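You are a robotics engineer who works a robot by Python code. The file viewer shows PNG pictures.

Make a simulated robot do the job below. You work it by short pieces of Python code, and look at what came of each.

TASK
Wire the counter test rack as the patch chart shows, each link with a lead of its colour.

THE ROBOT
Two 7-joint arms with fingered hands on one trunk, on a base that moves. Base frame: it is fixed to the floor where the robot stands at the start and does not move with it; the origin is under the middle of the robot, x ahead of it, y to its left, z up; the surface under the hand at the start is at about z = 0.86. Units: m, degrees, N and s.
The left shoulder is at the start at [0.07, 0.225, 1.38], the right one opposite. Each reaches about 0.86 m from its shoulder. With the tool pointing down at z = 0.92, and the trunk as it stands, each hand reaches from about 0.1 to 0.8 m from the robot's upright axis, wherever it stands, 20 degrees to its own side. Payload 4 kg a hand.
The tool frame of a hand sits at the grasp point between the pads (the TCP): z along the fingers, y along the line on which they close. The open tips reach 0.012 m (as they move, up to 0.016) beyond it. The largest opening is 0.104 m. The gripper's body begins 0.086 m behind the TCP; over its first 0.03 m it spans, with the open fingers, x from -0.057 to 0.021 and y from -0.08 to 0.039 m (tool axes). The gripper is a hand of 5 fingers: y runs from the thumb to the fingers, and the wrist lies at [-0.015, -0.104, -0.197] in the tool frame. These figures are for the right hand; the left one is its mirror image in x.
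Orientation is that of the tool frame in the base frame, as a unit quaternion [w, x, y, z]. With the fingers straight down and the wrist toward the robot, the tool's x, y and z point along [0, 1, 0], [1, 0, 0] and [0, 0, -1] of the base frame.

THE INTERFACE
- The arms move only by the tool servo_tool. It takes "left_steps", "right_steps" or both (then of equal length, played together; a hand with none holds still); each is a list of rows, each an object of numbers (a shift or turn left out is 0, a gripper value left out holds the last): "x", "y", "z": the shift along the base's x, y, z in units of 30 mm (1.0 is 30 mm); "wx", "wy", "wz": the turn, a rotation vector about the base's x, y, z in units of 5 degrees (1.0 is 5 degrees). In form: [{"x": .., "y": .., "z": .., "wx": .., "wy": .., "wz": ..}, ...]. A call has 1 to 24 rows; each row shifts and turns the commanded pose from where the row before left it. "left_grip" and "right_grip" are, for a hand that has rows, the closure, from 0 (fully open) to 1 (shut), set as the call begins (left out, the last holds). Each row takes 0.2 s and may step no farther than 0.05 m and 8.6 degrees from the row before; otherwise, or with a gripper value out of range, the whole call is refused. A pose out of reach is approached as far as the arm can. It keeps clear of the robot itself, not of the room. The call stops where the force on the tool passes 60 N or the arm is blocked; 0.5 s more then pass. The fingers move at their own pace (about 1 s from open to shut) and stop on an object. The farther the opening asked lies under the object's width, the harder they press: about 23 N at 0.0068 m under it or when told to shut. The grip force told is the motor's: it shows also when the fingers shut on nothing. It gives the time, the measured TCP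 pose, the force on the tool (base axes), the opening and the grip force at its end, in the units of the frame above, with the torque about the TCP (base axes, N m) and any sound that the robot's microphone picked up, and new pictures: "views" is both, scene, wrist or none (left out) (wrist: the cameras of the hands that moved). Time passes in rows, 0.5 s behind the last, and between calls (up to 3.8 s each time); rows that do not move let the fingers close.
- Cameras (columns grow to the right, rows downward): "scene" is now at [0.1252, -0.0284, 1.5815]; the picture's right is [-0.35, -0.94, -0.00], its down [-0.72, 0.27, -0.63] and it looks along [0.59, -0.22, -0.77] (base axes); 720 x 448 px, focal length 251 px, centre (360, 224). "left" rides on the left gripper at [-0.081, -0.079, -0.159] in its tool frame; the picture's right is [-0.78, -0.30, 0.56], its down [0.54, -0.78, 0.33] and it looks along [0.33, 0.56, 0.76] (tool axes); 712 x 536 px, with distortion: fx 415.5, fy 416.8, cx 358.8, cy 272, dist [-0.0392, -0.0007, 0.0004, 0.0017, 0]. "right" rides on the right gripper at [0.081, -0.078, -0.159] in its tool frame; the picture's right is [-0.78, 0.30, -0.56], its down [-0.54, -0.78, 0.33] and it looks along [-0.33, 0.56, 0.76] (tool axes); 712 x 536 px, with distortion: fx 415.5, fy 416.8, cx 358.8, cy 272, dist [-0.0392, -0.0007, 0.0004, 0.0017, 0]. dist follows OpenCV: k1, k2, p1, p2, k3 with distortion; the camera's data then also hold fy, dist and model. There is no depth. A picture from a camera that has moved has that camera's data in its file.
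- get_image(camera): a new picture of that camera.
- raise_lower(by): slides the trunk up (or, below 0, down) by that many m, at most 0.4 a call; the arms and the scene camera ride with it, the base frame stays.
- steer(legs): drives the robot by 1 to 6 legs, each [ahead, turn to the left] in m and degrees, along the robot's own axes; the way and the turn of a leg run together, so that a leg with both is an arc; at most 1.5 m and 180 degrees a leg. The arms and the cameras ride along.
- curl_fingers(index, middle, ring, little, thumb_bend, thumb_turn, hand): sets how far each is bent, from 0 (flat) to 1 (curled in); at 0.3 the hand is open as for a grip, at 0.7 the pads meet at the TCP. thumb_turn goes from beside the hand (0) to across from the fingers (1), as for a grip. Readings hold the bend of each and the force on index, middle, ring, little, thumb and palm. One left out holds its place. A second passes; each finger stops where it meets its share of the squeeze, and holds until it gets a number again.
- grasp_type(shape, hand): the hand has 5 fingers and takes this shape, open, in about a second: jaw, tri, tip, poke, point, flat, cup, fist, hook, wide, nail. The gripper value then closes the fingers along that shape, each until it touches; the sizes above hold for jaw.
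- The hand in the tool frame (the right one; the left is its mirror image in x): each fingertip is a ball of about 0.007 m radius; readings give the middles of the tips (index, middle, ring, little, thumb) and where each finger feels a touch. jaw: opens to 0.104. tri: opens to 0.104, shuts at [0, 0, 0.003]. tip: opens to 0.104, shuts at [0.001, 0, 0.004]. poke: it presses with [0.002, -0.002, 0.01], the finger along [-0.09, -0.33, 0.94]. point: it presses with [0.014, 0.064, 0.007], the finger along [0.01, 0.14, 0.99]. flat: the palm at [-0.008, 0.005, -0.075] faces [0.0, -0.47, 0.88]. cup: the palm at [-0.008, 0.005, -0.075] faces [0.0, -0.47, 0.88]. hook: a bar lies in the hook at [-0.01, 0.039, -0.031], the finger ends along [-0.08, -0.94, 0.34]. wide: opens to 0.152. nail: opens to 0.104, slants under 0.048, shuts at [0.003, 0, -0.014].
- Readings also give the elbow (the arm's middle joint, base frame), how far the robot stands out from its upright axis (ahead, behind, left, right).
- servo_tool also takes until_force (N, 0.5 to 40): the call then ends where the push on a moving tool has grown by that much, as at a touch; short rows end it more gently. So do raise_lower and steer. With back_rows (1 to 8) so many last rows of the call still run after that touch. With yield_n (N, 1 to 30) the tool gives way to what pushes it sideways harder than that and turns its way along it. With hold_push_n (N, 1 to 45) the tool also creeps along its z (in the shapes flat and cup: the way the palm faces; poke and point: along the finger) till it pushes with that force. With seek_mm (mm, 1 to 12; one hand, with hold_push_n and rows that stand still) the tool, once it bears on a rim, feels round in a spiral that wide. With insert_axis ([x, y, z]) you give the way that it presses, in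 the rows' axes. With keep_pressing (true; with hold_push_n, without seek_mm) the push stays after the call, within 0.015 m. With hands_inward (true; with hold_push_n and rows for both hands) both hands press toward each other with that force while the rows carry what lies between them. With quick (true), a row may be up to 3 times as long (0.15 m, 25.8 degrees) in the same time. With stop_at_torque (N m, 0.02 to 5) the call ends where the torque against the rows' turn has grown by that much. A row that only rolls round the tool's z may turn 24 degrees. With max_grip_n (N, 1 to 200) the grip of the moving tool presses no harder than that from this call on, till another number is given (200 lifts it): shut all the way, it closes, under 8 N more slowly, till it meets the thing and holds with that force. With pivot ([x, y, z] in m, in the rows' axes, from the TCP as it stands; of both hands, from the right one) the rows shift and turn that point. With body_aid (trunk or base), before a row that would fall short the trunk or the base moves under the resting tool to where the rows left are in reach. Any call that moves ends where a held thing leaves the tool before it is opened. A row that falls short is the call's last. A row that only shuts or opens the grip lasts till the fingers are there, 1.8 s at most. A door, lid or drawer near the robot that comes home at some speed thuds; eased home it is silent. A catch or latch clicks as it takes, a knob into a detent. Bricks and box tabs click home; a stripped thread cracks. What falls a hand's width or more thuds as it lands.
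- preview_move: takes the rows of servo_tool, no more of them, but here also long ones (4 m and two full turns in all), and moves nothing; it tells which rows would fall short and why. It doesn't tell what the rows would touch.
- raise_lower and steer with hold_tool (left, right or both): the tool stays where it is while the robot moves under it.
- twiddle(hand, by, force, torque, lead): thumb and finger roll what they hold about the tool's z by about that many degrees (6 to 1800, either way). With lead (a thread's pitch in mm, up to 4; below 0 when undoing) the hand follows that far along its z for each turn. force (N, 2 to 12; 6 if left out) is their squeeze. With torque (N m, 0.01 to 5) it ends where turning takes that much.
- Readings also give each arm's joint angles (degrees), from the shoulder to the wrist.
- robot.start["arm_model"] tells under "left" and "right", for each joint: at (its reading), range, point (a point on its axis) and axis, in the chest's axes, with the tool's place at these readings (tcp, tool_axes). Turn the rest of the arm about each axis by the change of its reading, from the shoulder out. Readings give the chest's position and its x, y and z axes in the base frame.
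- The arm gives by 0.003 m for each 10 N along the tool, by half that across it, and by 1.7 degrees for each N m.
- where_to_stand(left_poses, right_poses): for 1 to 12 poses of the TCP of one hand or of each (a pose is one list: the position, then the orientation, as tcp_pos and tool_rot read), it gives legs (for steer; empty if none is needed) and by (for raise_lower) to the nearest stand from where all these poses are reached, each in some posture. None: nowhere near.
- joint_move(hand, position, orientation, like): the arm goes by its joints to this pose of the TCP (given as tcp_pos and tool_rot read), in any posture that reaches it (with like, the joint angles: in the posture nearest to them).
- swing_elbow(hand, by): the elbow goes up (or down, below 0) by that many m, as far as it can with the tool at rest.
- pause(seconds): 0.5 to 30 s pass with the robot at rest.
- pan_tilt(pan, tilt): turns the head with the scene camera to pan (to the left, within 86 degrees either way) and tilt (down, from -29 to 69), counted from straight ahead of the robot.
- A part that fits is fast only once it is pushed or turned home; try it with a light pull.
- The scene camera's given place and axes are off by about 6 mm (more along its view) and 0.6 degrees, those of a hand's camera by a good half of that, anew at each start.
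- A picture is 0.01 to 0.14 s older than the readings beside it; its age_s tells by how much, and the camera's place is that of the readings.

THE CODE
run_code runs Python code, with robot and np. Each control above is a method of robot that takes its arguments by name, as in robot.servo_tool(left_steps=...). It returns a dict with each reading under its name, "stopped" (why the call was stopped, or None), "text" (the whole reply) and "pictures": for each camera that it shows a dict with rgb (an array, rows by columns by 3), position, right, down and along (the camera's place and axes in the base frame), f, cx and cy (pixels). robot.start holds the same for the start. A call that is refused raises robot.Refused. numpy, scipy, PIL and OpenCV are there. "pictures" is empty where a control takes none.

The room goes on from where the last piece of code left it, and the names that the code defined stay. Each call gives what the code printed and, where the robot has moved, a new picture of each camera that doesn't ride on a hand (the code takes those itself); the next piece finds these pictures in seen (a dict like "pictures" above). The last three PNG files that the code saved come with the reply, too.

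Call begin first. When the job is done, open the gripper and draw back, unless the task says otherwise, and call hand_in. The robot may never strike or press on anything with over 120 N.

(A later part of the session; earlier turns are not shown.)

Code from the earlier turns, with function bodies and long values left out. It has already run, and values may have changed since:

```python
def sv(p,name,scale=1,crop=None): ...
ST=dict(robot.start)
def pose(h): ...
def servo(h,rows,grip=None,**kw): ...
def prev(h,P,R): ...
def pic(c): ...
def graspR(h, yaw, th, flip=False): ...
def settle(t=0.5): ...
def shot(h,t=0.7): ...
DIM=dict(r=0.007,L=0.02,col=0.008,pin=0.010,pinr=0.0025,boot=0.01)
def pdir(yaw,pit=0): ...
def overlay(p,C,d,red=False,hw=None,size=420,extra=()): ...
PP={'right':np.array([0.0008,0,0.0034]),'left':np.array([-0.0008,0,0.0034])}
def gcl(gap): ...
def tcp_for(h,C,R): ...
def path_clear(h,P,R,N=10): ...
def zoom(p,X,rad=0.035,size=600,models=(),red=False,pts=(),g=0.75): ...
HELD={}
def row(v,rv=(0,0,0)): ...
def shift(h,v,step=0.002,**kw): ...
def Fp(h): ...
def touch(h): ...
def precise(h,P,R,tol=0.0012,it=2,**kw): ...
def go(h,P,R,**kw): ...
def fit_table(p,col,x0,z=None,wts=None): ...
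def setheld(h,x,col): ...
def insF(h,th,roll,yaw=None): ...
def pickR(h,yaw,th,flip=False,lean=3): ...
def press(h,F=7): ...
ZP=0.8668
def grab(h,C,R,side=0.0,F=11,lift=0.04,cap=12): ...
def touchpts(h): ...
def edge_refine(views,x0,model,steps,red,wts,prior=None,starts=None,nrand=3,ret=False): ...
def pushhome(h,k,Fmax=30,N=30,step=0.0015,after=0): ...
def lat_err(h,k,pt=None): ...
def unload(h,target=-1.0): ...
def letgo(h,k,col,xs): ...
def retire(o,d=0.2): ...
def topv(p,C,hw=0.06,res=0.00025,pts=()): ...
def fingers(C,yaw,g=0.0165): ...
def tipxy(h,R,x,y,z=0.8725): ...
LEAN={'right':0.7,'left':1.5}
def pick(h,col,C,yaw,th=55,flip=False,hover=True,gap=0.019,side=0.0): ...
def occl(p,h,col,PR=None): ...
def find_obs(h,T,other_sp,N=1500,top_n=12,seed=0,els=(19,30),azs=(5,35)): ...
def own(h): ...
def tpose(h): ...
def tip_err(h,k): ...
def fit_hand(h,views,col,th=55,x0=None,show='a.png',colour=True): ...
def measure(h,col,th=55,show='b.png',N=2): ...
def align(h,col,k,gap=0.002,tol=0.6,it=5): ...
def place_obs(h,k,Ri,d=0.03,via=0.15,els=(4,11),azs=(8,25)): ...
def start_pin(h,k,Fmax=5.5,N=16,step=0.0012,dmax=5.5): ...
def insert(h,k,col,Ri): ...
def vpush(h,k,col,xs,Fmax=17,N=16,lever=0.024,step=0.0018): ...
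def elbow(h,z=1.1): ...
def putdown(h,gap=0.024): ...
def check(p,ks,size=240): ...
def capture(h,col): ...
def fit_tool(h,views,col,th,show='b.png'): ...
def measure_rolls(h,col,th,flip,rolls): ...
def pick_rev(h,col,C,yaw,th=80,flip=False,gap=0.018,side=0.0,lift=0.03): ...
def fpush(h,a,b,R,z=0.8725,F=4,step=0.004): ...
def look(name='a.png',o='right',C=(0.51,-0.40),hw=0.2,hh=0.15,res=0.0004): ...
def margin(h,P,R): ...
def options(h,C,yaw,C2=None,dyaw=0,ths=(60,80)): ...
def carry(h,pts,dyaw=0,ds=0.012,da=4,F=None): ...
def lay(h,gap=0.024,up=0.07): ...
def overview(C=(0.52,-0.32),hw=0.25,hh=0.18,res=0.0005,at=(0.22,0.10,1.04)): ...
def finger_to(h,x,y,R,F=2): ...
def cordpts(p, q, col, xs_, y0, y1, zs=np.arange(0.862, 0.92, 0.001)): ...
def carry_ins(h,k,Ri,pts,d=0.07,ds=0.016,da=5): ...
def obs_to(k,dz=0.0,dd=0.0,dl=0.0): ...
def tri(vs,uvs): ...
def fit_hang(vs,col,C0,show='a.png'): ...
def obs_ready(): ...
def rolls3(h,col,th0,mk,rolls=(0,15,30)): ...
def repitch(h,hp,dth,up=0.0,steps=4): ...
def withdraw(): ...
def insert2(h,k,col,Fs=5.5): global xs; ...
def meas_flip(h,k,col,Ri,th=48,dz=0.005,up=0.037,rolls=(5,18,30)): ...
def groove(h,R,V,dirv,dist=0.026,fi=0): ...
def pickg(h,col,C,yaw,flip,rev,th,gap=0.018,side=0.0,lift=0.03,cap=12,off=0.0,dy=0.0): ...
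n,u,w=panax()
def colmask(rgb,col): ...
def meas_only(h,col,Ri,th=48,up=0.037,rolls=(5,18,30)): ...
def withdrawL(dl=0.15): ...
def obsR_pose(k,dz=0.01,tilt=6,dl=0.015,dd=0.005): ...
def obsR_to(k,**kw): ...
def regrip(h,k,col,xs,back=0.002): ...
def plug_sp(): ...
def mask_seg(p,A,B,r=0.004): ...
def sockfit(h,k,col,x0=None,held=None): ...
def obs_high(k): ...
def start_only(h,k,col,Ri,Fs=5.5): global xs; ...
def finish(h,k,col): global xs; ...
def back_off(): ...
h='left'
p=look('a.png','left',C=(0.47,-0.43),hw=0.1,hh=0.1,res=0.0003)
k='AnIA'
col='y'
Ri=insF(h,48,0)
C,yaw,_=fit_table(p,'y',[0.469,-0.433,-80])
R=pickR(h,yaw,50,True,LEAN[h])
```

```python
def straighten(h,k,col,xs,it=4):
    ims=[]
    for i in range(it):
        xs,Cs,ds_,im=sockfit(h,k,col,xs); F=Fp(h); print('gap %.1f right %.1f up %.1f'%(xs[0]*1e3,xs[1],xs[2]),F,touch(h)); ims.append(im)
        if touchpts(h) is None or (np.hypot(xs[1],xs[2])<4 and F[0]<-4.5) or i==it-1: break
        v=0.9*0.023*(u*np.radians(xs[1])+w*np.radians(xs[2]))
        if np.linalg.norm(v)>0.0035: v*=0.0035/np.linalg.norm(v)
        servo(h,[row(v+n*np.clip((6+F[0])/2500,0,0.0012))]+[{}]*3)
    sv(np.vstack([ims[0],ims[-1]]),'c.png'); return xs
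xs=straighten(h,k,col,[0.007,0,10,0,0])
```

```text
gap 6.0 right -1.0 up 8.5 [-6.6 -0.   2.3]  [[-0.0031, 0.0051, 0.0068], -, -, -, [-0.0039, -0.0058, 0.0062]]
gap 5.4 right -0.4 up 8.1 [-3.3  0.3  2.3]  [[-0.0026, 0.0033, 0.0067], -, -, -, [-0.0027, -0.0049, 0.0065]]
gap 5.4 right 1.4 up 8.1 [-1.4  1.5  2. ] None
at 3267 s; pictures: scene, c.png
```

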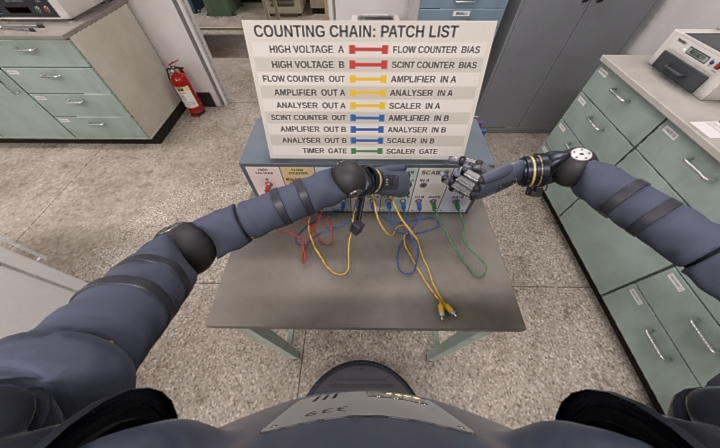

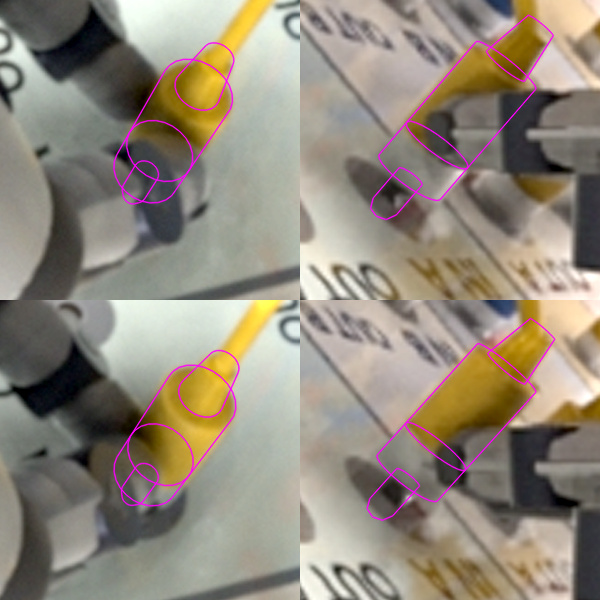

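```python
shift(h,[0,0,0.003],0.0015); settle(0.5); print(Fp(h),touch(h))
finish(h,k,col)
```

```text
STOP: stopped in row 2 (left hand): the held thing left the tool; the commanded pose is now the measured one
[0.6 2.4 2.2] None
free: gap 6.1 right 3.6 up 7.4
regripped [ 0.5 -0.6 -0.2] 23.2  [[-0.0013, 0.0054, 0.0028], -, -, -, [0.0002, -0.0075, 0.0029]]
push: 5.8(4.2,6.3)-0.5N 6.1(0.7,2.5)-0.7N 6.4(-1.3,-0.1)0.6N 6.0(-1.5,1.1)2.3N 5.8(0.6,1.3)4.9N 6.0(-3.2,0.2)6.9N 5.3(-1.6,-0.4)8.0N 4.9(-0.8,0.2)9.3N 5.0(-2.4,-1.8)11.1N 4.4(-2.3,-0.0)11.7N heard: snap 0.2(4.4,1.4)9.9N 0.7(-0.7,1.1)11.5N 0.8(0.1,-0.6)13.5N
AnIA final gap 0.6 right 1.4 up -0.9
at 3300 s; pictures: scene, c.png, b.png
```

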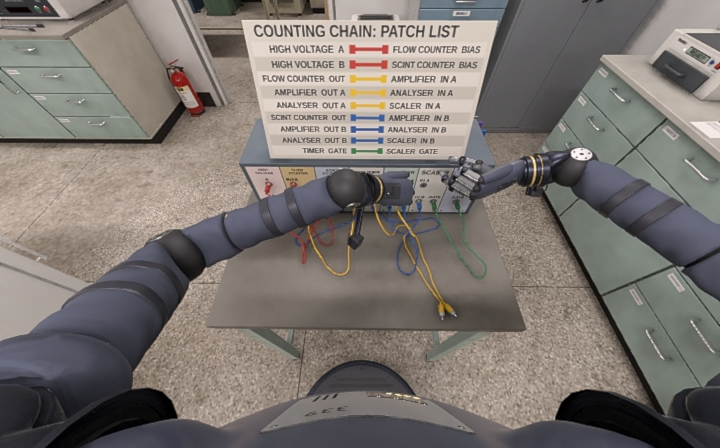

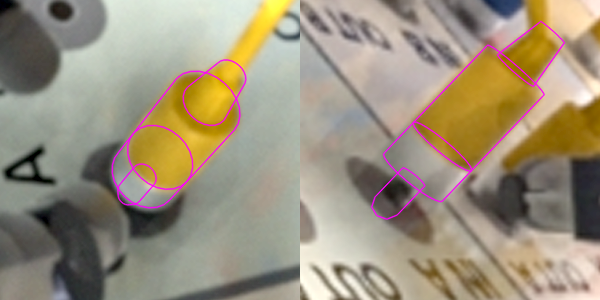

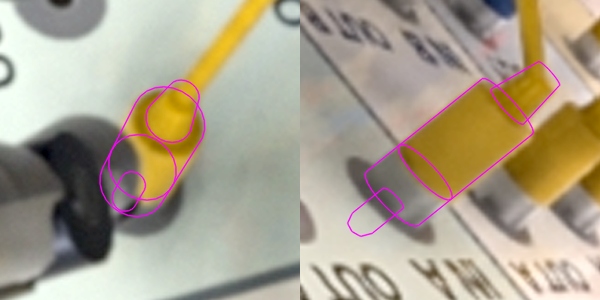

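```python
back_off()
R=graspR('left',-20,70,True); Pq=np.array([0.45,-0.36,1.02]); print(path_clear('left',Pq,R)); go('left',Pq,R,quiet=True); print(ST['left_joint angles'],pose('right')[0])
p=look('a.png','left',C=(0.49,-0.41),hw=0.16,hh=0.18,res=0.0004); sv(p['rgb'],'b.png',1.3)
ps=pic('scene'); sv(ps['rgb'][160:340,330:510],'c.png',4.5)
```

```text
(np.float64(0.109), np.float64(0.152))
[50.4, 11.6, -72.0, 109.6, 49.4, -67.6, -23.6] [ 0.4899 -0.5677  1.1509]
at 3306 s; pictures: scene, a.png, b.png, c.png
```

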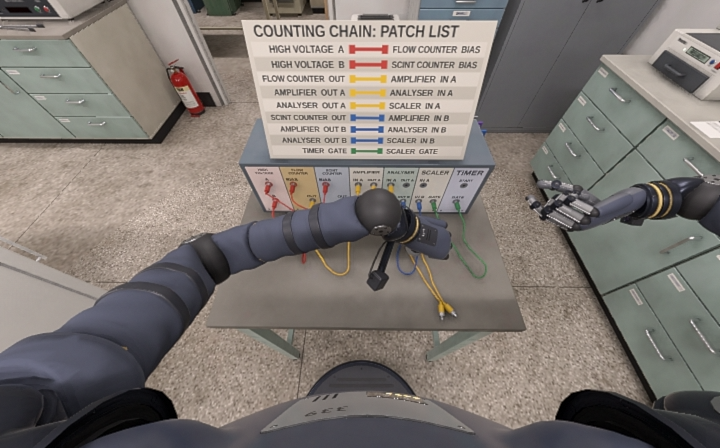

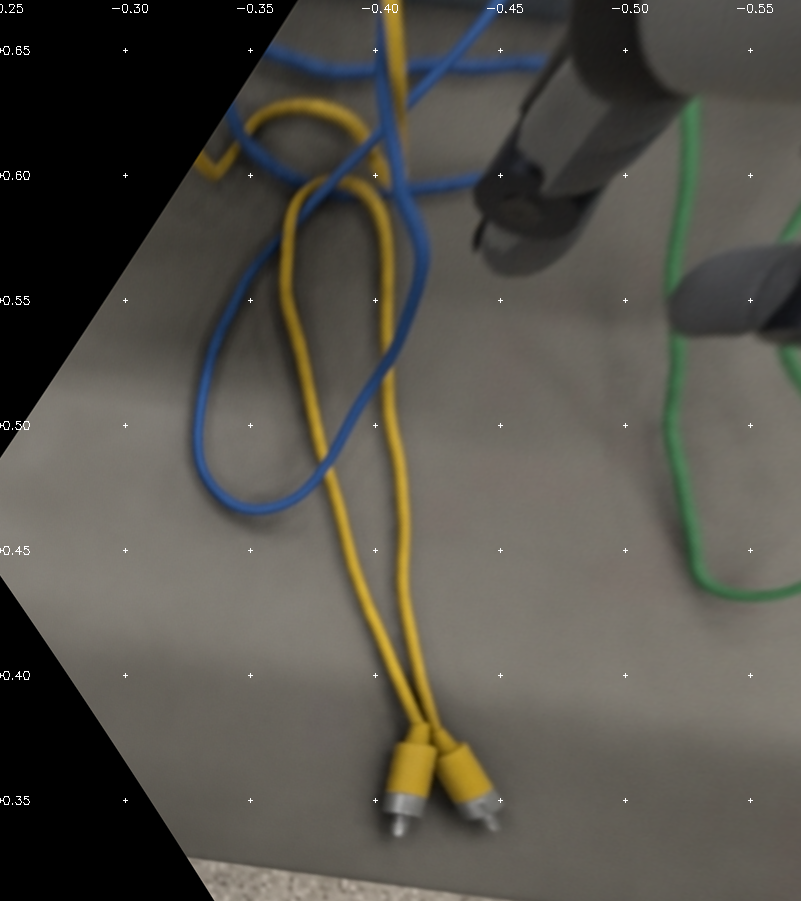

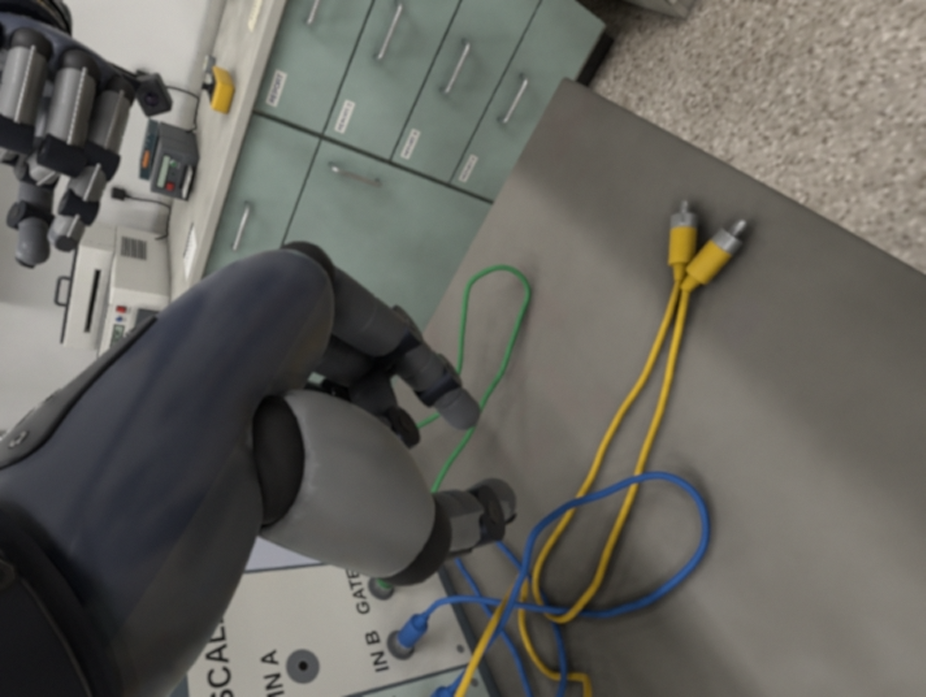

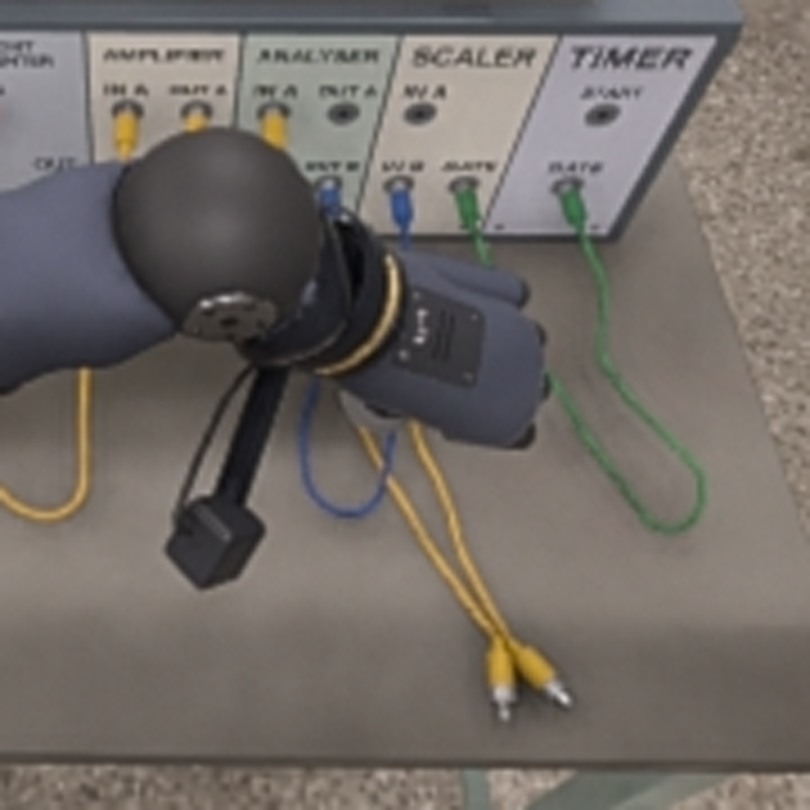

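```python
h='left'; CL=np.array([0.362,-0.414,ZP]); CR=np.array([0.361,-0.436,ZP])
options('left',CL,170,np.array([0.41,-0.35]),140)
print('R'); options('left',np.array([0.37,-0.47,ZP]),-145,np.array([0.42,-0.43]),100)
for y_ in (-10,-20,-35):
    R=pickR(h,y_,58,True,LEAN[h])
    for X in ([0.35,-0.46,0.87],[0.36,-0.50,0.87]): print(y_,X,margin(h,np.array(X),R),prev(h,np.array(X),R).split('\n')[0][:90])
```

```text
left (False, 0, 60, 16, 17, np.float64(0.026), np.float64(0.026), 'ok')
left (False, 0, 80, 21, 6, np.float64(0.043), np.float64(0.043), 'ok')
R
-10 [0.35, -0.46, 0.87] 16.226173281074022 every row is in reach
-10 [0.36, -0.5, 0.87] 9.377921326707046 left hand would fall short: row 8 (row 8: the arm would meet the robot's body; short by 0.
-20 [0.35, -0.46, 0.87] 18.620235095933285 every row is in reach
-20 [0.36, -0.5, 0.87] 11.771094301056445 every row is in reach
-35 [0.35, -0.46, 0.87] 20.90266786704841 every row is in reach
-35 [0.36, -0.5, 0.87] 13.970428612956628 every row is in reach
at 3306 s; pictures: scene
```

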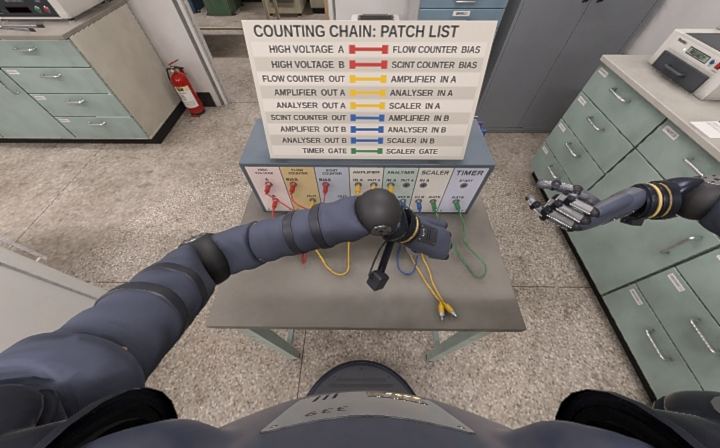

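```python
R=pickR(h,-18,58,True,LEAN[h]); go(h,[0.365,-0.40,0.94],R,grip=gcl(0.05),max_grip_n=200,quiet=True); p=shot(h); print(ST['left_joint angles'])
sv(topv(p,(0.365,-0.42),0.05,0.0002,[[0.353,-0.4255]]),'a.png')
```

```text
[36.4, 4.5, -86.9, 109.7, 13.1, -64.8, -12.9]
at 3308 s; pictures: scene, a.png
```

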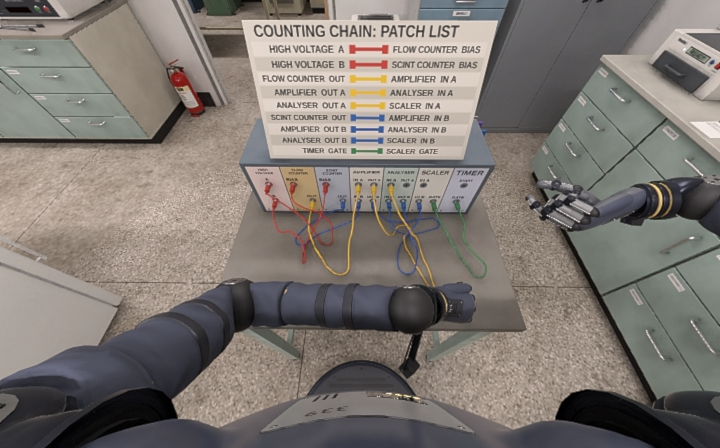

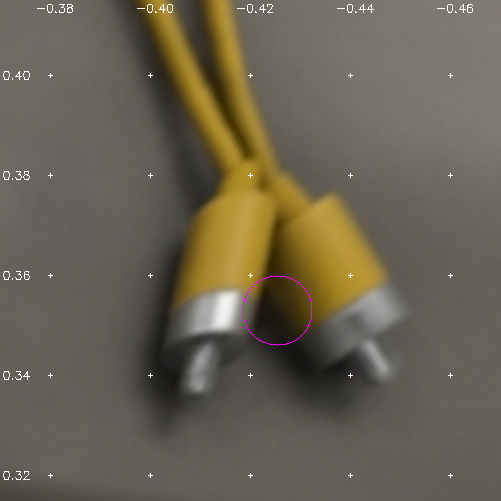

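```python
servo(h,[{}]*3,grip=gcl(0.065)); tip=np.array(ST[h+'_fingertips'][0])
P=np.r_[0.351,-0.4262,0.8668]-R@tip
precise(h,P+[0,0,0.022],R,tol=0.001); r=shift(h,[0,0,-0.0205],0.0015,until_force=1.5); settle(); t0=pose(h)[0]+R@tip; print(t0,ST[h+'_mean force'],touch(h))
z=max(0.8695,t0[2]-0.002)+0.0005
for X in ([0.352,-0.440],[0.359,-0.452],[0.371,-0.460],[0.384,-0.463]):
    cur=pose(h)[0]+R@tip; r=shift(h,np.r_[X,z]-cur,0.002,until_force=5); settle(0.5); print(pose(h)[0]+R@tip,ST[h+'_mean force'],touch(h)); z=0.870
shift(h,[-0.004,0,0.004],0.002); shift(h,[0,0,0.05],0.008)
go(h,[0.385,-0.41,0.96],R,quiet=True); p=shot(h); sv(topv(p,(0.385,-0.43),0.07,0.00025),'a.png')
```

```text
[ 0.3525 -0.426   0.8694] [-0.23, -0.04, -0.32] None
[ 0.3501 -0.4399  0.869 ] [0.55, 0.11, -0.07] None
[ 0.3606 -0.4523  0.8702] [-0.21, 0.2, -0.19] None
[ 0.3704 -0.4601  0.871 ] [-0.36, 0.32, 0.06] None
[ 0.3847 -0.4614  0.8703] [0.36, 0.01, 0.19] None
at 3329 s; pictures: scene, a.png
```

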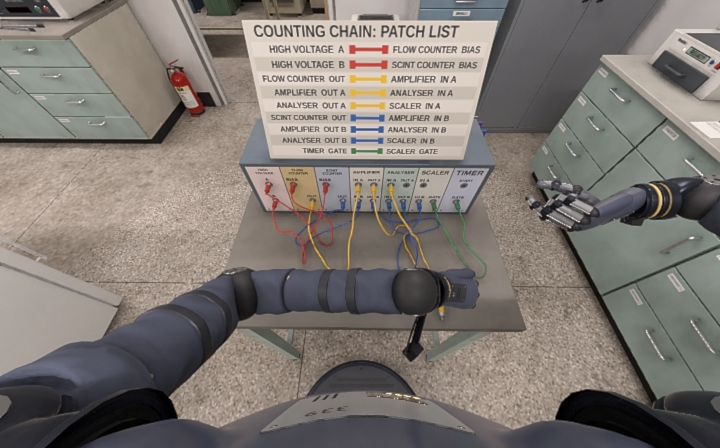

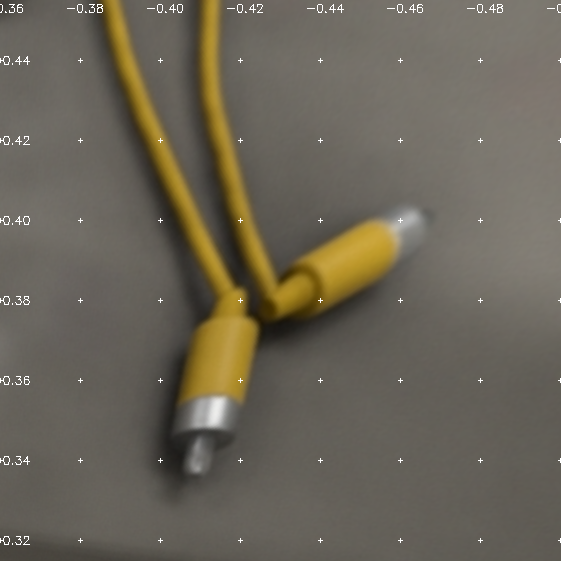

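```python
k='AnOA'; col='y'; Ri=insF(h,48,0)
Pw,Rw=obsR_pose(k,dz=0.065,tilt=19,dl=0.03,dd=0.0); print(prev('right',Pw,Rw).split('\n')[0])
C,yaw,_=fit_table(p,'y',[0.388,-0.446,-60]); print(C,yaw)
R=pickR(h,yaw,50,True,LEAN[h]); print(prev(h,tcp_for(h,C,R),R).split('\n')[0],margin(h,tcp_for(h,C,R),R))
pickg(h,col,C,yaw,True,0,50,gap=0.017,lift=0.03,off=0.001)
print(ST['left_joint angles'])
carry_ins(h,k,Ri,[[0.44,-0.455,0.925],[0.51,-0.44,0.97],[0.56,-0.385,1.0]],d=0.08,ds=0.02)
obs_high(k)
vs=meas_only(h,col,Ri,up=0.012)
```

```text
every row is in reach
[ 0.386  -0.4415  0.8668] -57.54308801387873
every row is in reach 26.732988341881153
clear (np.float64(0.05), np.float64(0.148))
plug [ 0.3639 -0.4138  0.8668] -24.84944210451765
STOP: stopped in row 7 (left hand): the force on the tool changed by as much as was asked; the commanded pose now lies on the row's line, as far along as the tool got
down: off [-0.2  0.6  1.5] [0.09, 0.47, 1.67]  [[-0.0031, 0.0169, 0.0121], -, -, -, -]
press [0.15, -0.43, 10.57] [ 0.3609 -0.4143  0.8709]  [[-0.0024, 0.0131, 0.0106], -, -, -, [-0.0012, -0.0118, 0.008]]
closed 0.0149 5.0  [[-0.0027, 0.013, 0.0097], -, -, -, [0.0, -0.0063, 0.0031]]
left P [ 0.3627 -0.4134  0.8948] gap 0.0086 grip 5.3 F [0.06, 0.05, -0.21] T [-0.02, -0.03, -0.03] ff [4.7, 0.0, 0.0, 0.0, 4.8, 0.1] tips [-0.0007, 0.0122, 0.0032] [-0.001, -0.0114, 0.0032] ['left_touch: [[-0.0023, 0.0076, 0.0037], -, -, -, [-0.0008, -0.0068, 0.0032]]']
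[28.6, 6.1, -87.3, 103.1, 4.4, -51.6, -23.6]
carried [ 0.599 -0.364  1.005] [0.8, -0.7, 0.1]  [[-0.002, 0.0071, 0.0038], -, -, -, [-0.0022, -0.0068, 0.0039]] [46.4, 10.6, -67.9, 96.2, 24.6, -54.1, -28.4]
(np.float64(0.065), np.float64(0.065))
held: C [ 5.3 -1.  18.3] e 6.8 theta -47.1 side -0.9 tip [25.8 -1.4 37.4]
 [[-0.0017, 0.0072, 0.0042], -, -, -, [-0.0007, -0.0071, 0.0038]]
at 3364 s; pictures: scene, c.png, b.png
```

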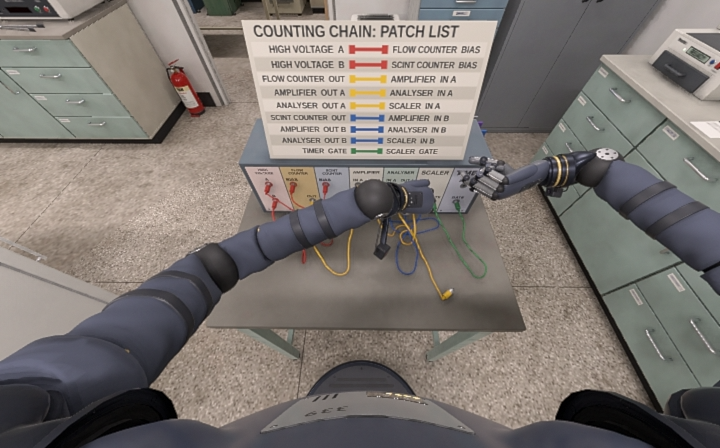

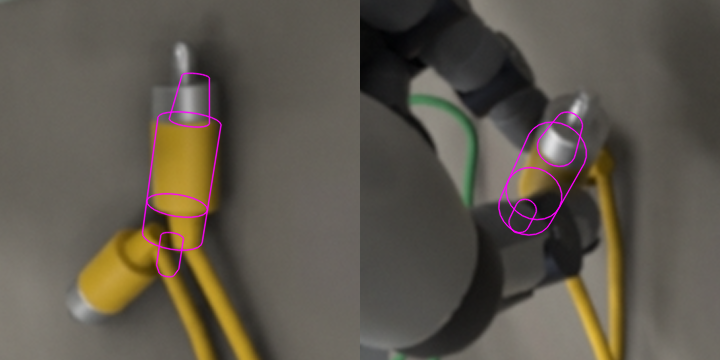

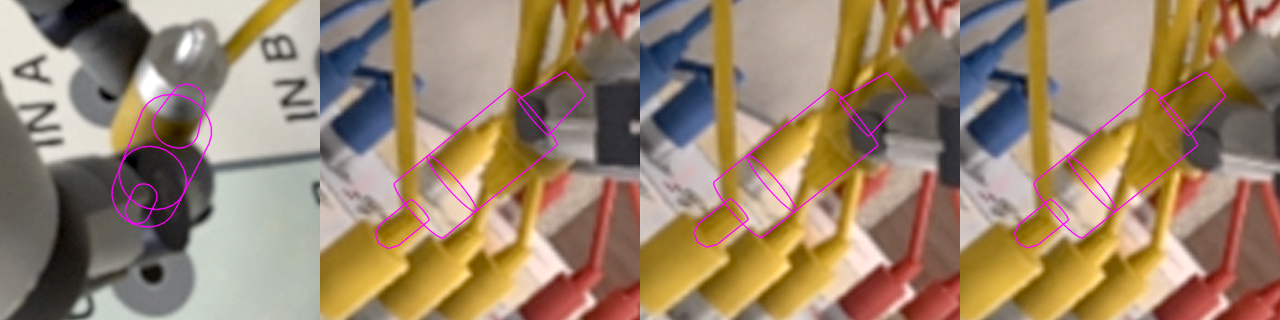

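```python
P,R=pose(h); print(touch(h))
carry(h,[[0.53,-0.40,0.975],[0.45,-0.41,0.915],[0.415,-0.38,0.892]],dyaw=10,ds=0.022)
try: carry(h,[[0.41,-0.335,0.882]],dyaw=35,ds=0.014)
except RuntimeError as e: print(e)
putdown(h); shift(h,[0,0,0.05],0.01); print(ST['left_joint angles'])
P,R=pose('right'); go('right',P+0.08*u-0.08*n+[0,0,0.02],R,quiet=True)
R=graspR('left',-20,68,True); go('left',[0.43,-0.35,1.0],R,quiet=True)
p=look('a.png','left',C=(0.48,-0.39),hw=0.15,hh=0.16,res=0.0004)
```

```text
[[-0.0024, 0.0075, 0.0048], -, -, -, [-0.0011, -0.0063, 0.0054]]
carried [ 0.414 -0.378  0.894] [-1.2, 0.7, 0.3]  [[-0.0023, 0.0069, 0.0048], -, -, -, [-0.0016, -0.006, 0.0049]]
carried [ 0.408 -0.336  0.886] [-0.9, 0.5, 0.4]  [[-0.0025, 0.0071, 0.0056], -, -, -, [-0.0018, -0.0068, 0.0048]]
[21.5, -4.7, -86.2, 98.9, -31.9, -96.2, 21.5]
right at [ 0.5015 -0.5424  1.1499] err 4.2mm 0.1deg F [0.7, -0.5, -0.9] q [31.4, 83.8, -47.4, 95.2, -16.5, 70.4, -28.1]
at 3379 s; pictures: scene, a.png
```

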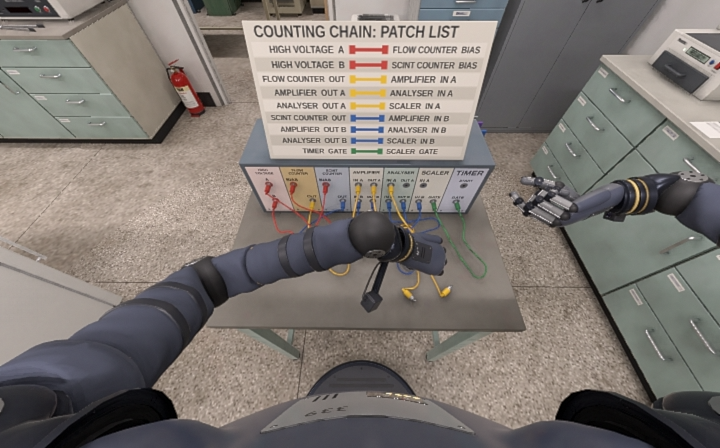

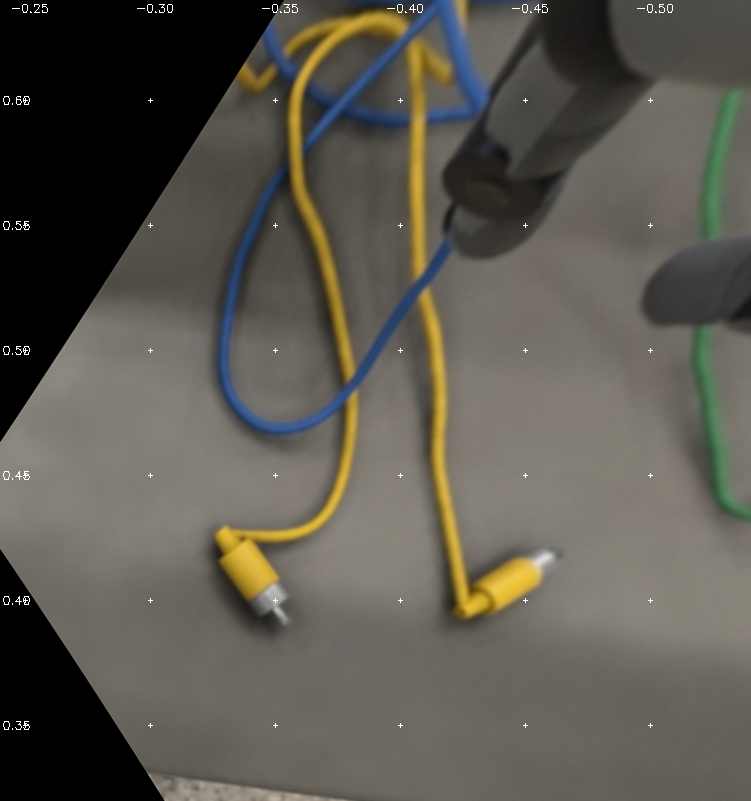

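```python
def pickg(h,col,C,yaw,flip,rev,th,gap=0.018,side=0.0,lift=0.03,cap=12,off=0.0,dy=0.0):
    R=pickR(h,yaw+rev+dy,th,flip,LEAN[h]); P=tcp_for(h,C,R); Ph=P+[0,0,0.06]-(0 if flip else 0.035)*pdir(yaw+rev)
    pc=path_clear(h,Ph,R); print('clear',pc)
    if min(pc)<0.012: raise RuntimeError('too close')
    go(h,Ph,R,grip=gcl(gap),max_grip_n=200,quiet=True); p=shot(h); C0,y0=C,yaw
    C,yaw,_=fit_table(p,col,[C[0],C[1],yaw]); print('plug',C,yaw); im=overlay(p,C,pdir(yaw),red=col=='r',size=360); sv(im,'c.png')
    if np.linalg.norm(C-C0)>0.008 or abs(yaw-y0)>15: raise RuntimeError('fit jumped')
    R=pickR(h,yaw+rev+dy,th,flip,LEAN[h]); t=prev(h,tcp_for(h,C,R)-[0,0,0.003],R)
    if 'every row' not in t: raise RuntimeError(t.split('\n')[0])
    ok=grab(h,C+off*pdir(yaw),R,side,lift=lift,cap=cap); p=shot(h,0.5); P_,R_=pose(h)
    sv(np.hstack([im,overlay(p,P_+R_@PP[h],pdir(yaw),red=col=='r',size=360)]),'c.png')
    if not ok or touchpts(h) is None: raise RuntimeError('not picked')
    return yaw
k='AnOA'; col='y'; Ri=insF(h,48,0)
C,yaw,_=fit_table(p,'y',[0.406,-0.443,-57]); print(C,yaw)
assert np.linalg.norm(C[:2]-[0.406,-0.443])<0.008
pickg(h,col,C,yaw,True,0,50,gap=0.017,lift=0.03,off=0.001)
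print(ST['left_joint angles'])
carry_ins(h,k,Ri,[[0.45,-0.45,0.925],[0.51,-0.435,0.97],[0.56,-0.385,1.0]],d=0.08,ds=0.02)
obs_high(k)
vs=meas_only(h,col,Ri,up=0.025)
```

```text
[ 0.403  -0.436   0.8668] -57.080429595797504
clear (np.float64(0.05), np.float64(0.138))
plug [ 0.4042 -0.4365  0.8668] -58.76841575580783
STOP: stopped in row 6 (left hand): the force on the tool changed by as much as was asked; the commanded pose now lies on the row's line, as far along as the tool got
down: off [1.2 0.3 3.3] [0.28, 0.07, 0.56]  [[-0.0027, 0.0176, 0.0124], -, -, -, -]
press [0.77, 1.03, 11.54] [ 0.4042 -0.437   0.8724]  [[-0.0031, 0.0162, 0.0118], -, -, -, -]
closed 0.0079 4.4  [[-0.003, 0.0121, 0.01], -, -, -, [-0.0004, -0.0069, 0.0035]]
left P [ 0.4051 -0.4371  0.8964] gap 0.0096 grip 5.2 F [-0.41, -0.16, 0.08] T [-0.01, 0.01, 0.02] ff [5.4, 0.1, 0.0, 0.1, 5.5, 0.0] tips [-0.0011, 0.0121, 0.0034] [0.0009, -0.0118, 0.0032] ['left_touch: [[-0.0014, 0.0073, 0.0044], -, -, -, [-0.0015, -0.0068, 0.0045]]']
[44.9, 5.2, -86.1, 86.5, 69.2, -39.8, -86.5]
carried [ 0.596 -0.366  1.006] [-0.1, -1.0, -0.6]  [[-0.0015, 0.0069, 0.0046], -, -, -, [-0.001, -0.0061, 0.0041]] [41.9, 8.2, -62.6, 96.4, 23.5, -56.5, -33.7]
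(np.float64(0.065), np.float64(0.061))
held: C [-1.9 -0.2  6.6] e 3.1 theta -48.5 side -6.4 tip [18.9 -3.3 25. ]
 [[-0.0028, 0.0072, 0.005], -, -, -, [-0.0018, -0.0075, 0.0052]]
at 3413 s; pictures: scene, c.png, b.png
```

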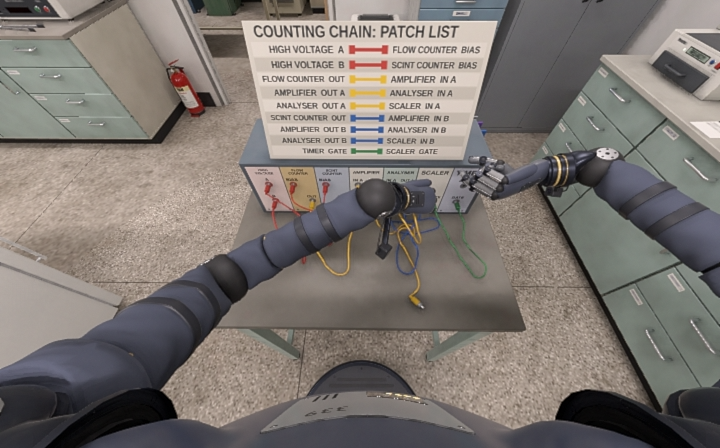

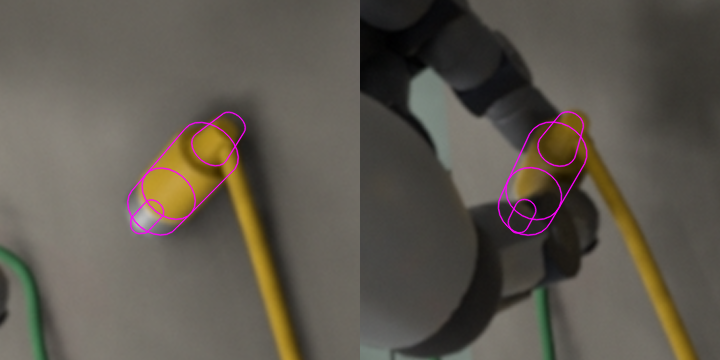

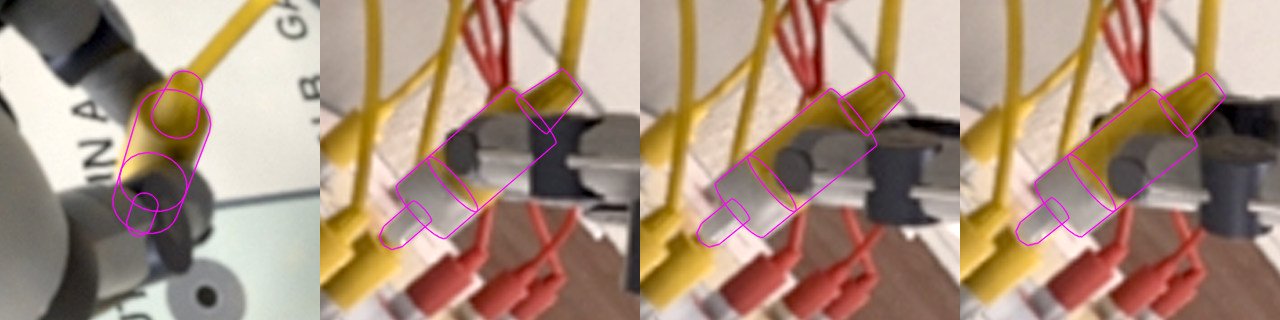

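```python
def refit(h,views,col,s0=-2.0,sig=1.2):
    s=1 if h=='right' else -1
    def dvec(a,b): a,b=np.radians([a,b]); return np.array([s*np.sin(a)*np.cos(b),np.sin(b),np.cos(a)*np.cos(b)])
    d=HELD[h]['d']; x0=np.r_[HELD[h]['C'],np.degrees(np.arctan2(s*d[0],d[2])),s0]; tp=touchpts(h); y0=(tp[0][1]+tp[1][1])/2
    model=lambda x:(x[:3],dvec(x[3],x[4]),DIM); wts=[v['w'] for v in views]; st=[1e-3,1e-3,1e-3,3,3]
    x=edge_refine(views,x0,model,st,False,wts,prior=lambda x:0.3*((x[1]-y0)/0.0015)**2+0.5*((x[4]-s0)/sig)**2,nrand=3)
    setheld(h,x,col); Ct,dt=HELD[h]['C'],HELD[h]['d']; print('refit',np.round(Ct*1000,1),np.round(x[3:],1),np.round(HELD[h]['tip']*1000,1))
    sv(np.hstack([zoom(p,Ct+dt*0.003,rad=0.03,size=320,models=[(Ct,dt)])[0] for p in views]),'b.png')
refit(h,vs,col)
start_only(h,k,col,Ri,Fs=5.0)
```

```text
refit [-2.1 -0.8  6.3] [-48.1  -2.7] [18.7 -2.2 25. ]
aligned after 5 [-4.1  0.2 -0.5] [0.1 0.3]
start: -1.4:-0.2 -0.5:0.0 0.3:-0.3 1.9:0.7 2.0:1.4 3.0:1.8 4.4:2.7 5.3:4.8 5.4:5.2 [ 0.7 -0.2]  [[-0.0026, 0.0071, 0.0037], -, -, -, [-0.0023, -0.0058, 0.0035]]
at 3433 s; pictures: scene, b.png, a.png, c.png
```

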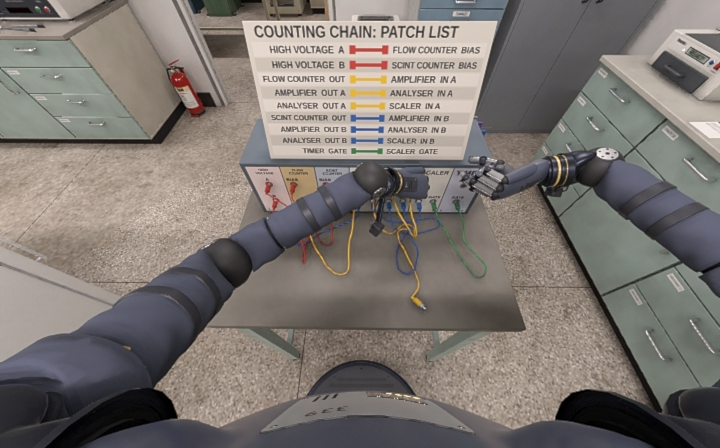

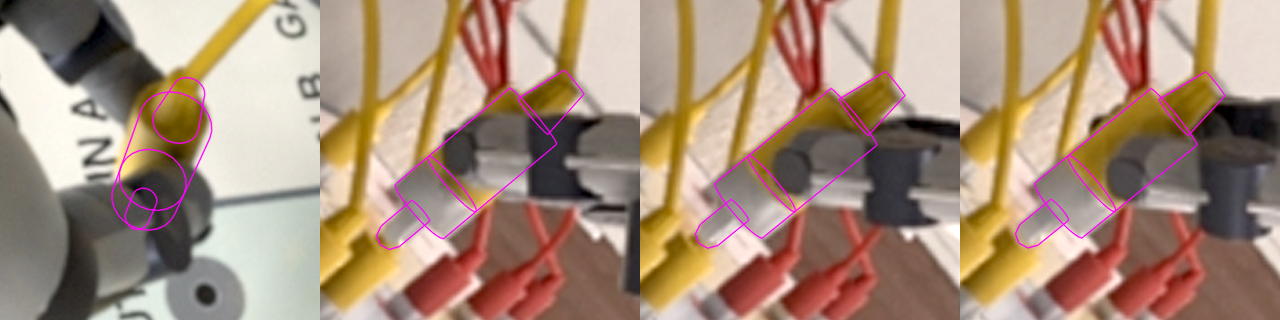

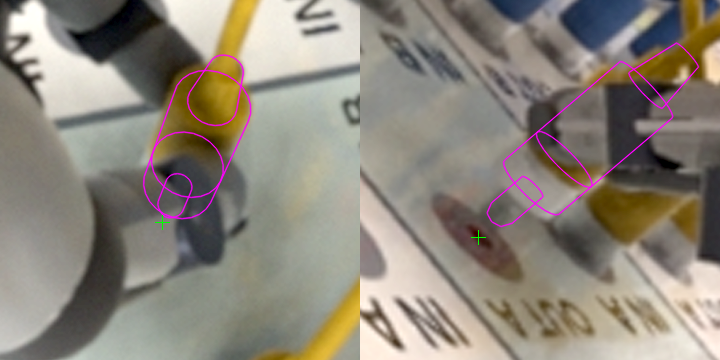

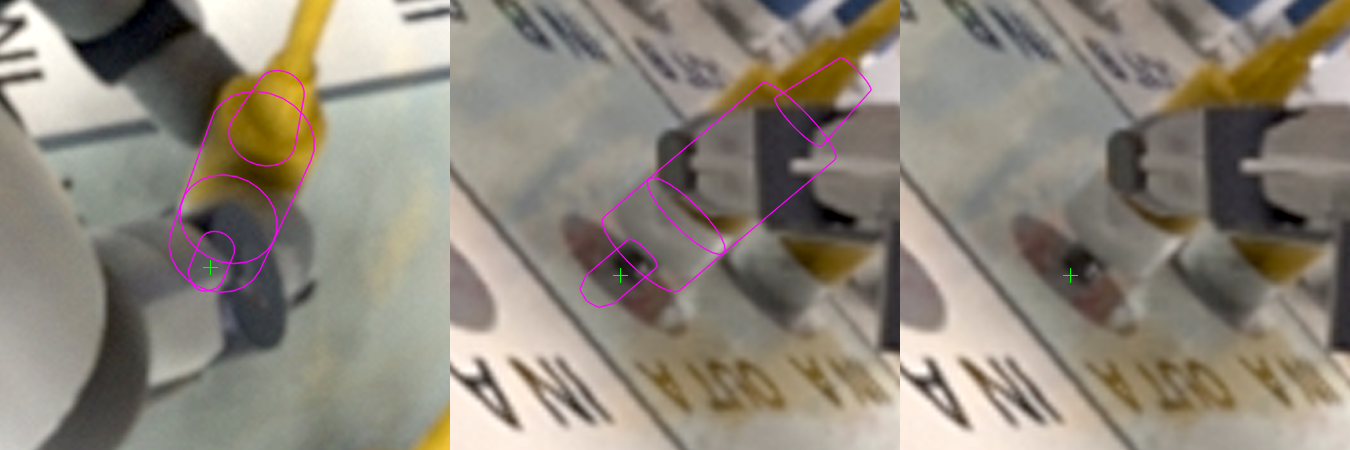

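```python
xs=[0.006,0,4,0,0]; finish(h,k,col)
```

```text
free: gap 6.3 right -2.0 up 5.4
regripped [ 0.9 -0.5  0.1] 23.9  [[-0.0015, 0.0074, 0.0029], -, -, -, [0.0002, -0.0061, 0.004]]
push: 6.3(-2.2,5.8)-0.9N 6.9(-3.1,0.3)-0.0N 6.6(-2.0,1.1)0.6N 6.9(-0.9,-1.1)3.5N 7.8(-0.1,-0.7)5.2N 6.5(-0.9,0.4)7.3N 6.1(-0.9,-1.9)9.2N 3.2(-0.1,-1.4)10.4N 4.7(1.6,-1.2)11.2N heard: snap 0.8(0.0,-0.4)9.4N 0.7(-2.4,3.3)11.1N 6.4(2.9,-4.3)13.5N
AnOA final gap 0.8 right 4.3 up -0.0
at 3465 s; pictures: scene, c.png, b.png
```

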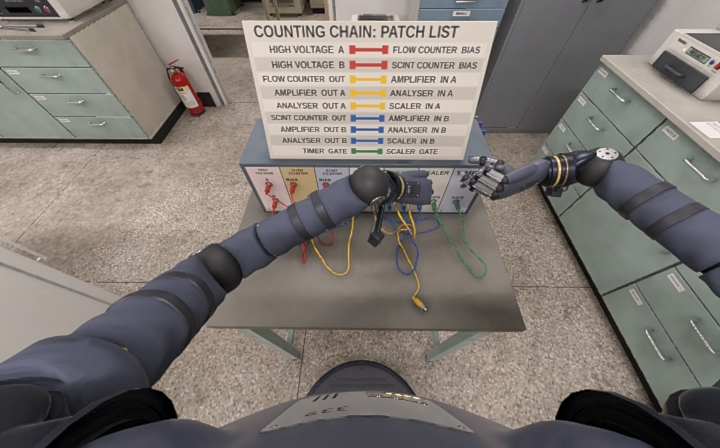

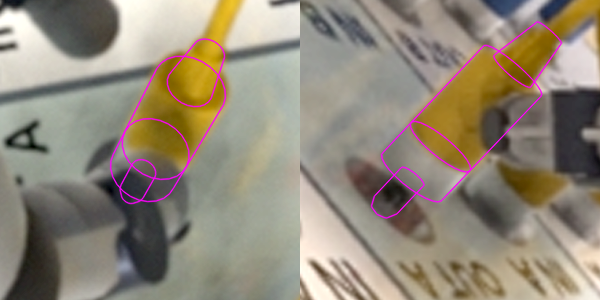

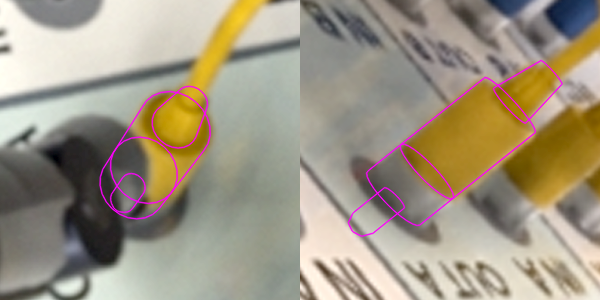

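```python
P,R=pose('right'); go('right',P+0.09*u-0.08*n+[0,0,0.02],R,quiet=True)
P,R=pose('left'); go('left',P-0.06*n+[0,0,0.04],R,quiet=True)
R=graspR('left',-20,68,True); go('left',[0.43,-0.34,1.01],R,quiet=True); print(ST['left_joint angles'])
p=look('a.png','left',C=(0.49,-0.39),hw=0.15,hh=0.16,res=0.0004); sv(p['rgb'],'b.png',1.3)
```

```text
[38.1, 11.9, -64.4, 116.1, 41.6, -74.6, -29.7]
at 3470 s; pictures: scene, a.png, b.png
```

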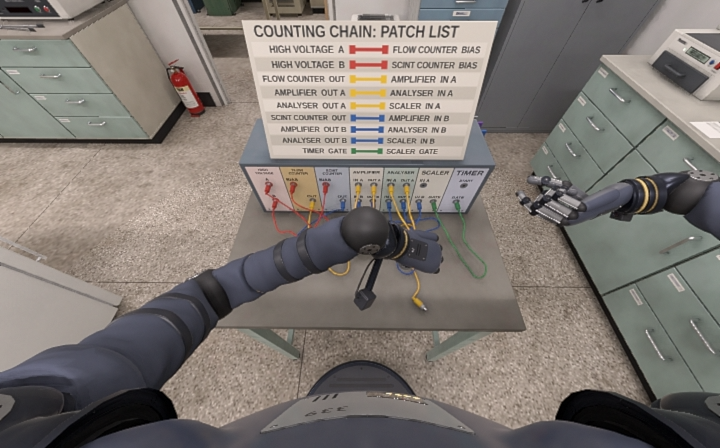

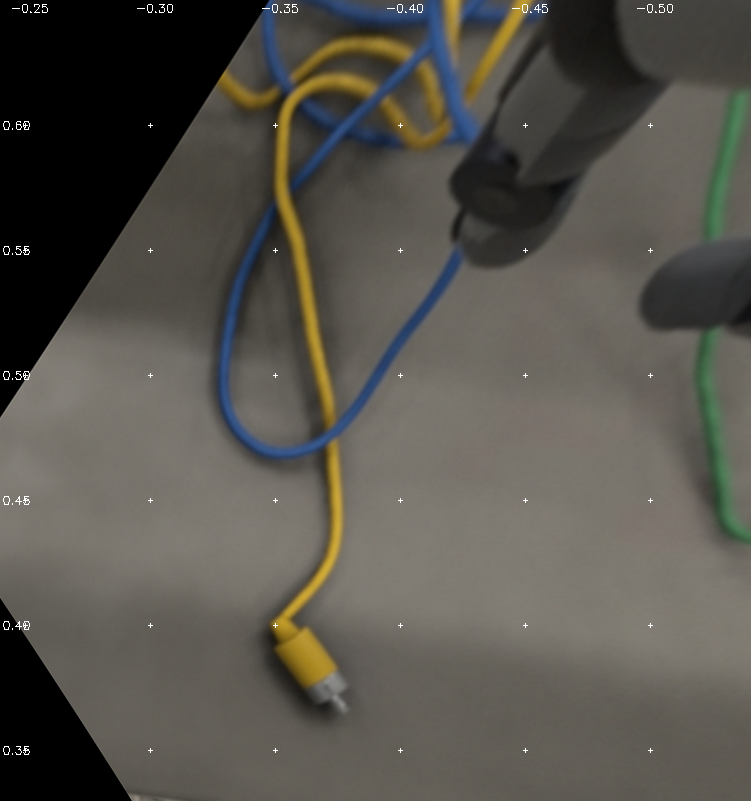

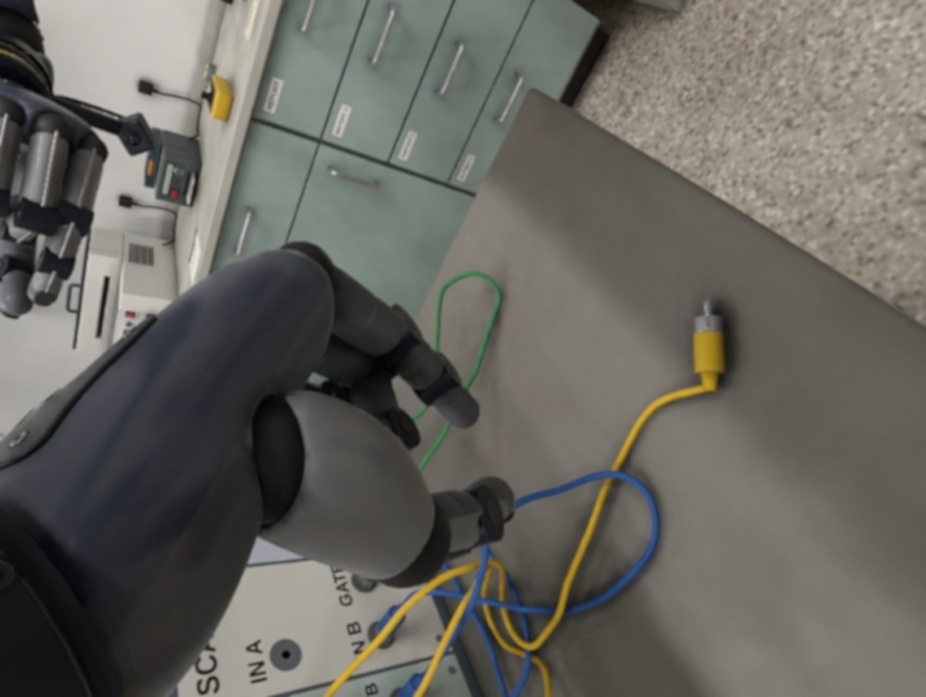

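```python
h='left'; C,yaw,_=fit_table(p,'y',[0.387,-0.361,-145]); print(C,yaw)
R=pickR(h,-18,58,True,LEAN[h]); go(h,[0.38,-0.32,0.94],R,grip=gcl(0.065),max_grip_n=200,quiet=True); p=shot(h)
C,yaw,_=fit_table(p,'y',[C[0],C[1],yaw]); print(C,yaw)
d=pdir(yaw); s=np.array([-d[1],d[0],0]); J=C-0.020*d; S0=C+0.010*d-0.019*s
tip=np.array(ST[h+'_fingertips'][0]); P=np.r_[S0[:2],0.8668]-R@tip
precise(h,P+[0,0,0.022],R,tol=0.001); r=shift(h,[0,0,-0.019],0.002,until_force=1.5); settle(); print(pose(h)[0]+R@tip,ST[h+'_mean force'],touch(h))
for a in (yaw-15,yaw+2,yaw+18,yaw+32):
    X=J+0.033*pdir(a)+(a-yaw+15)/47*np.array([0,-0.006,0]); cur=pose(h)[0]+R@tip; r=shift(h,np.r_[X[:2],0.870]-cur,0.002,until_force=5); settle(0.5)
print(pose(h)[0]+R@tip,ST[h+'_mean force'])
shift(h,[-0.004,0,0.004],0.002); shift(h,[0,0,0.05],0.008)
go(h,[0.40,-0.34,0.96],pickR(h,-50,58,True,LEAN[h]),quiet=True); p=shot(h); sv(topv(p,(0.41,-0.37),0.07,0.00025),'a.png'); print(ST['left_joint angles'])
```

```text
[ 0.3871 -0.3605  0.8668] -144.20301508534953
[ 0.3864 -0.3594  0.8668] -146.6752514255711
[ 0.3676 -0.3484  0.8708] [-0.02, 0.67, -0.09] None
[ 0.3895 -0.3824  0.872 ] [-0.12, -0.34, 0.06]
[45.5, 19.6, -79.7, 111.8, 59.1, -53.5, -61.7]
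at 3490 s; pictures: scene, a.png
```

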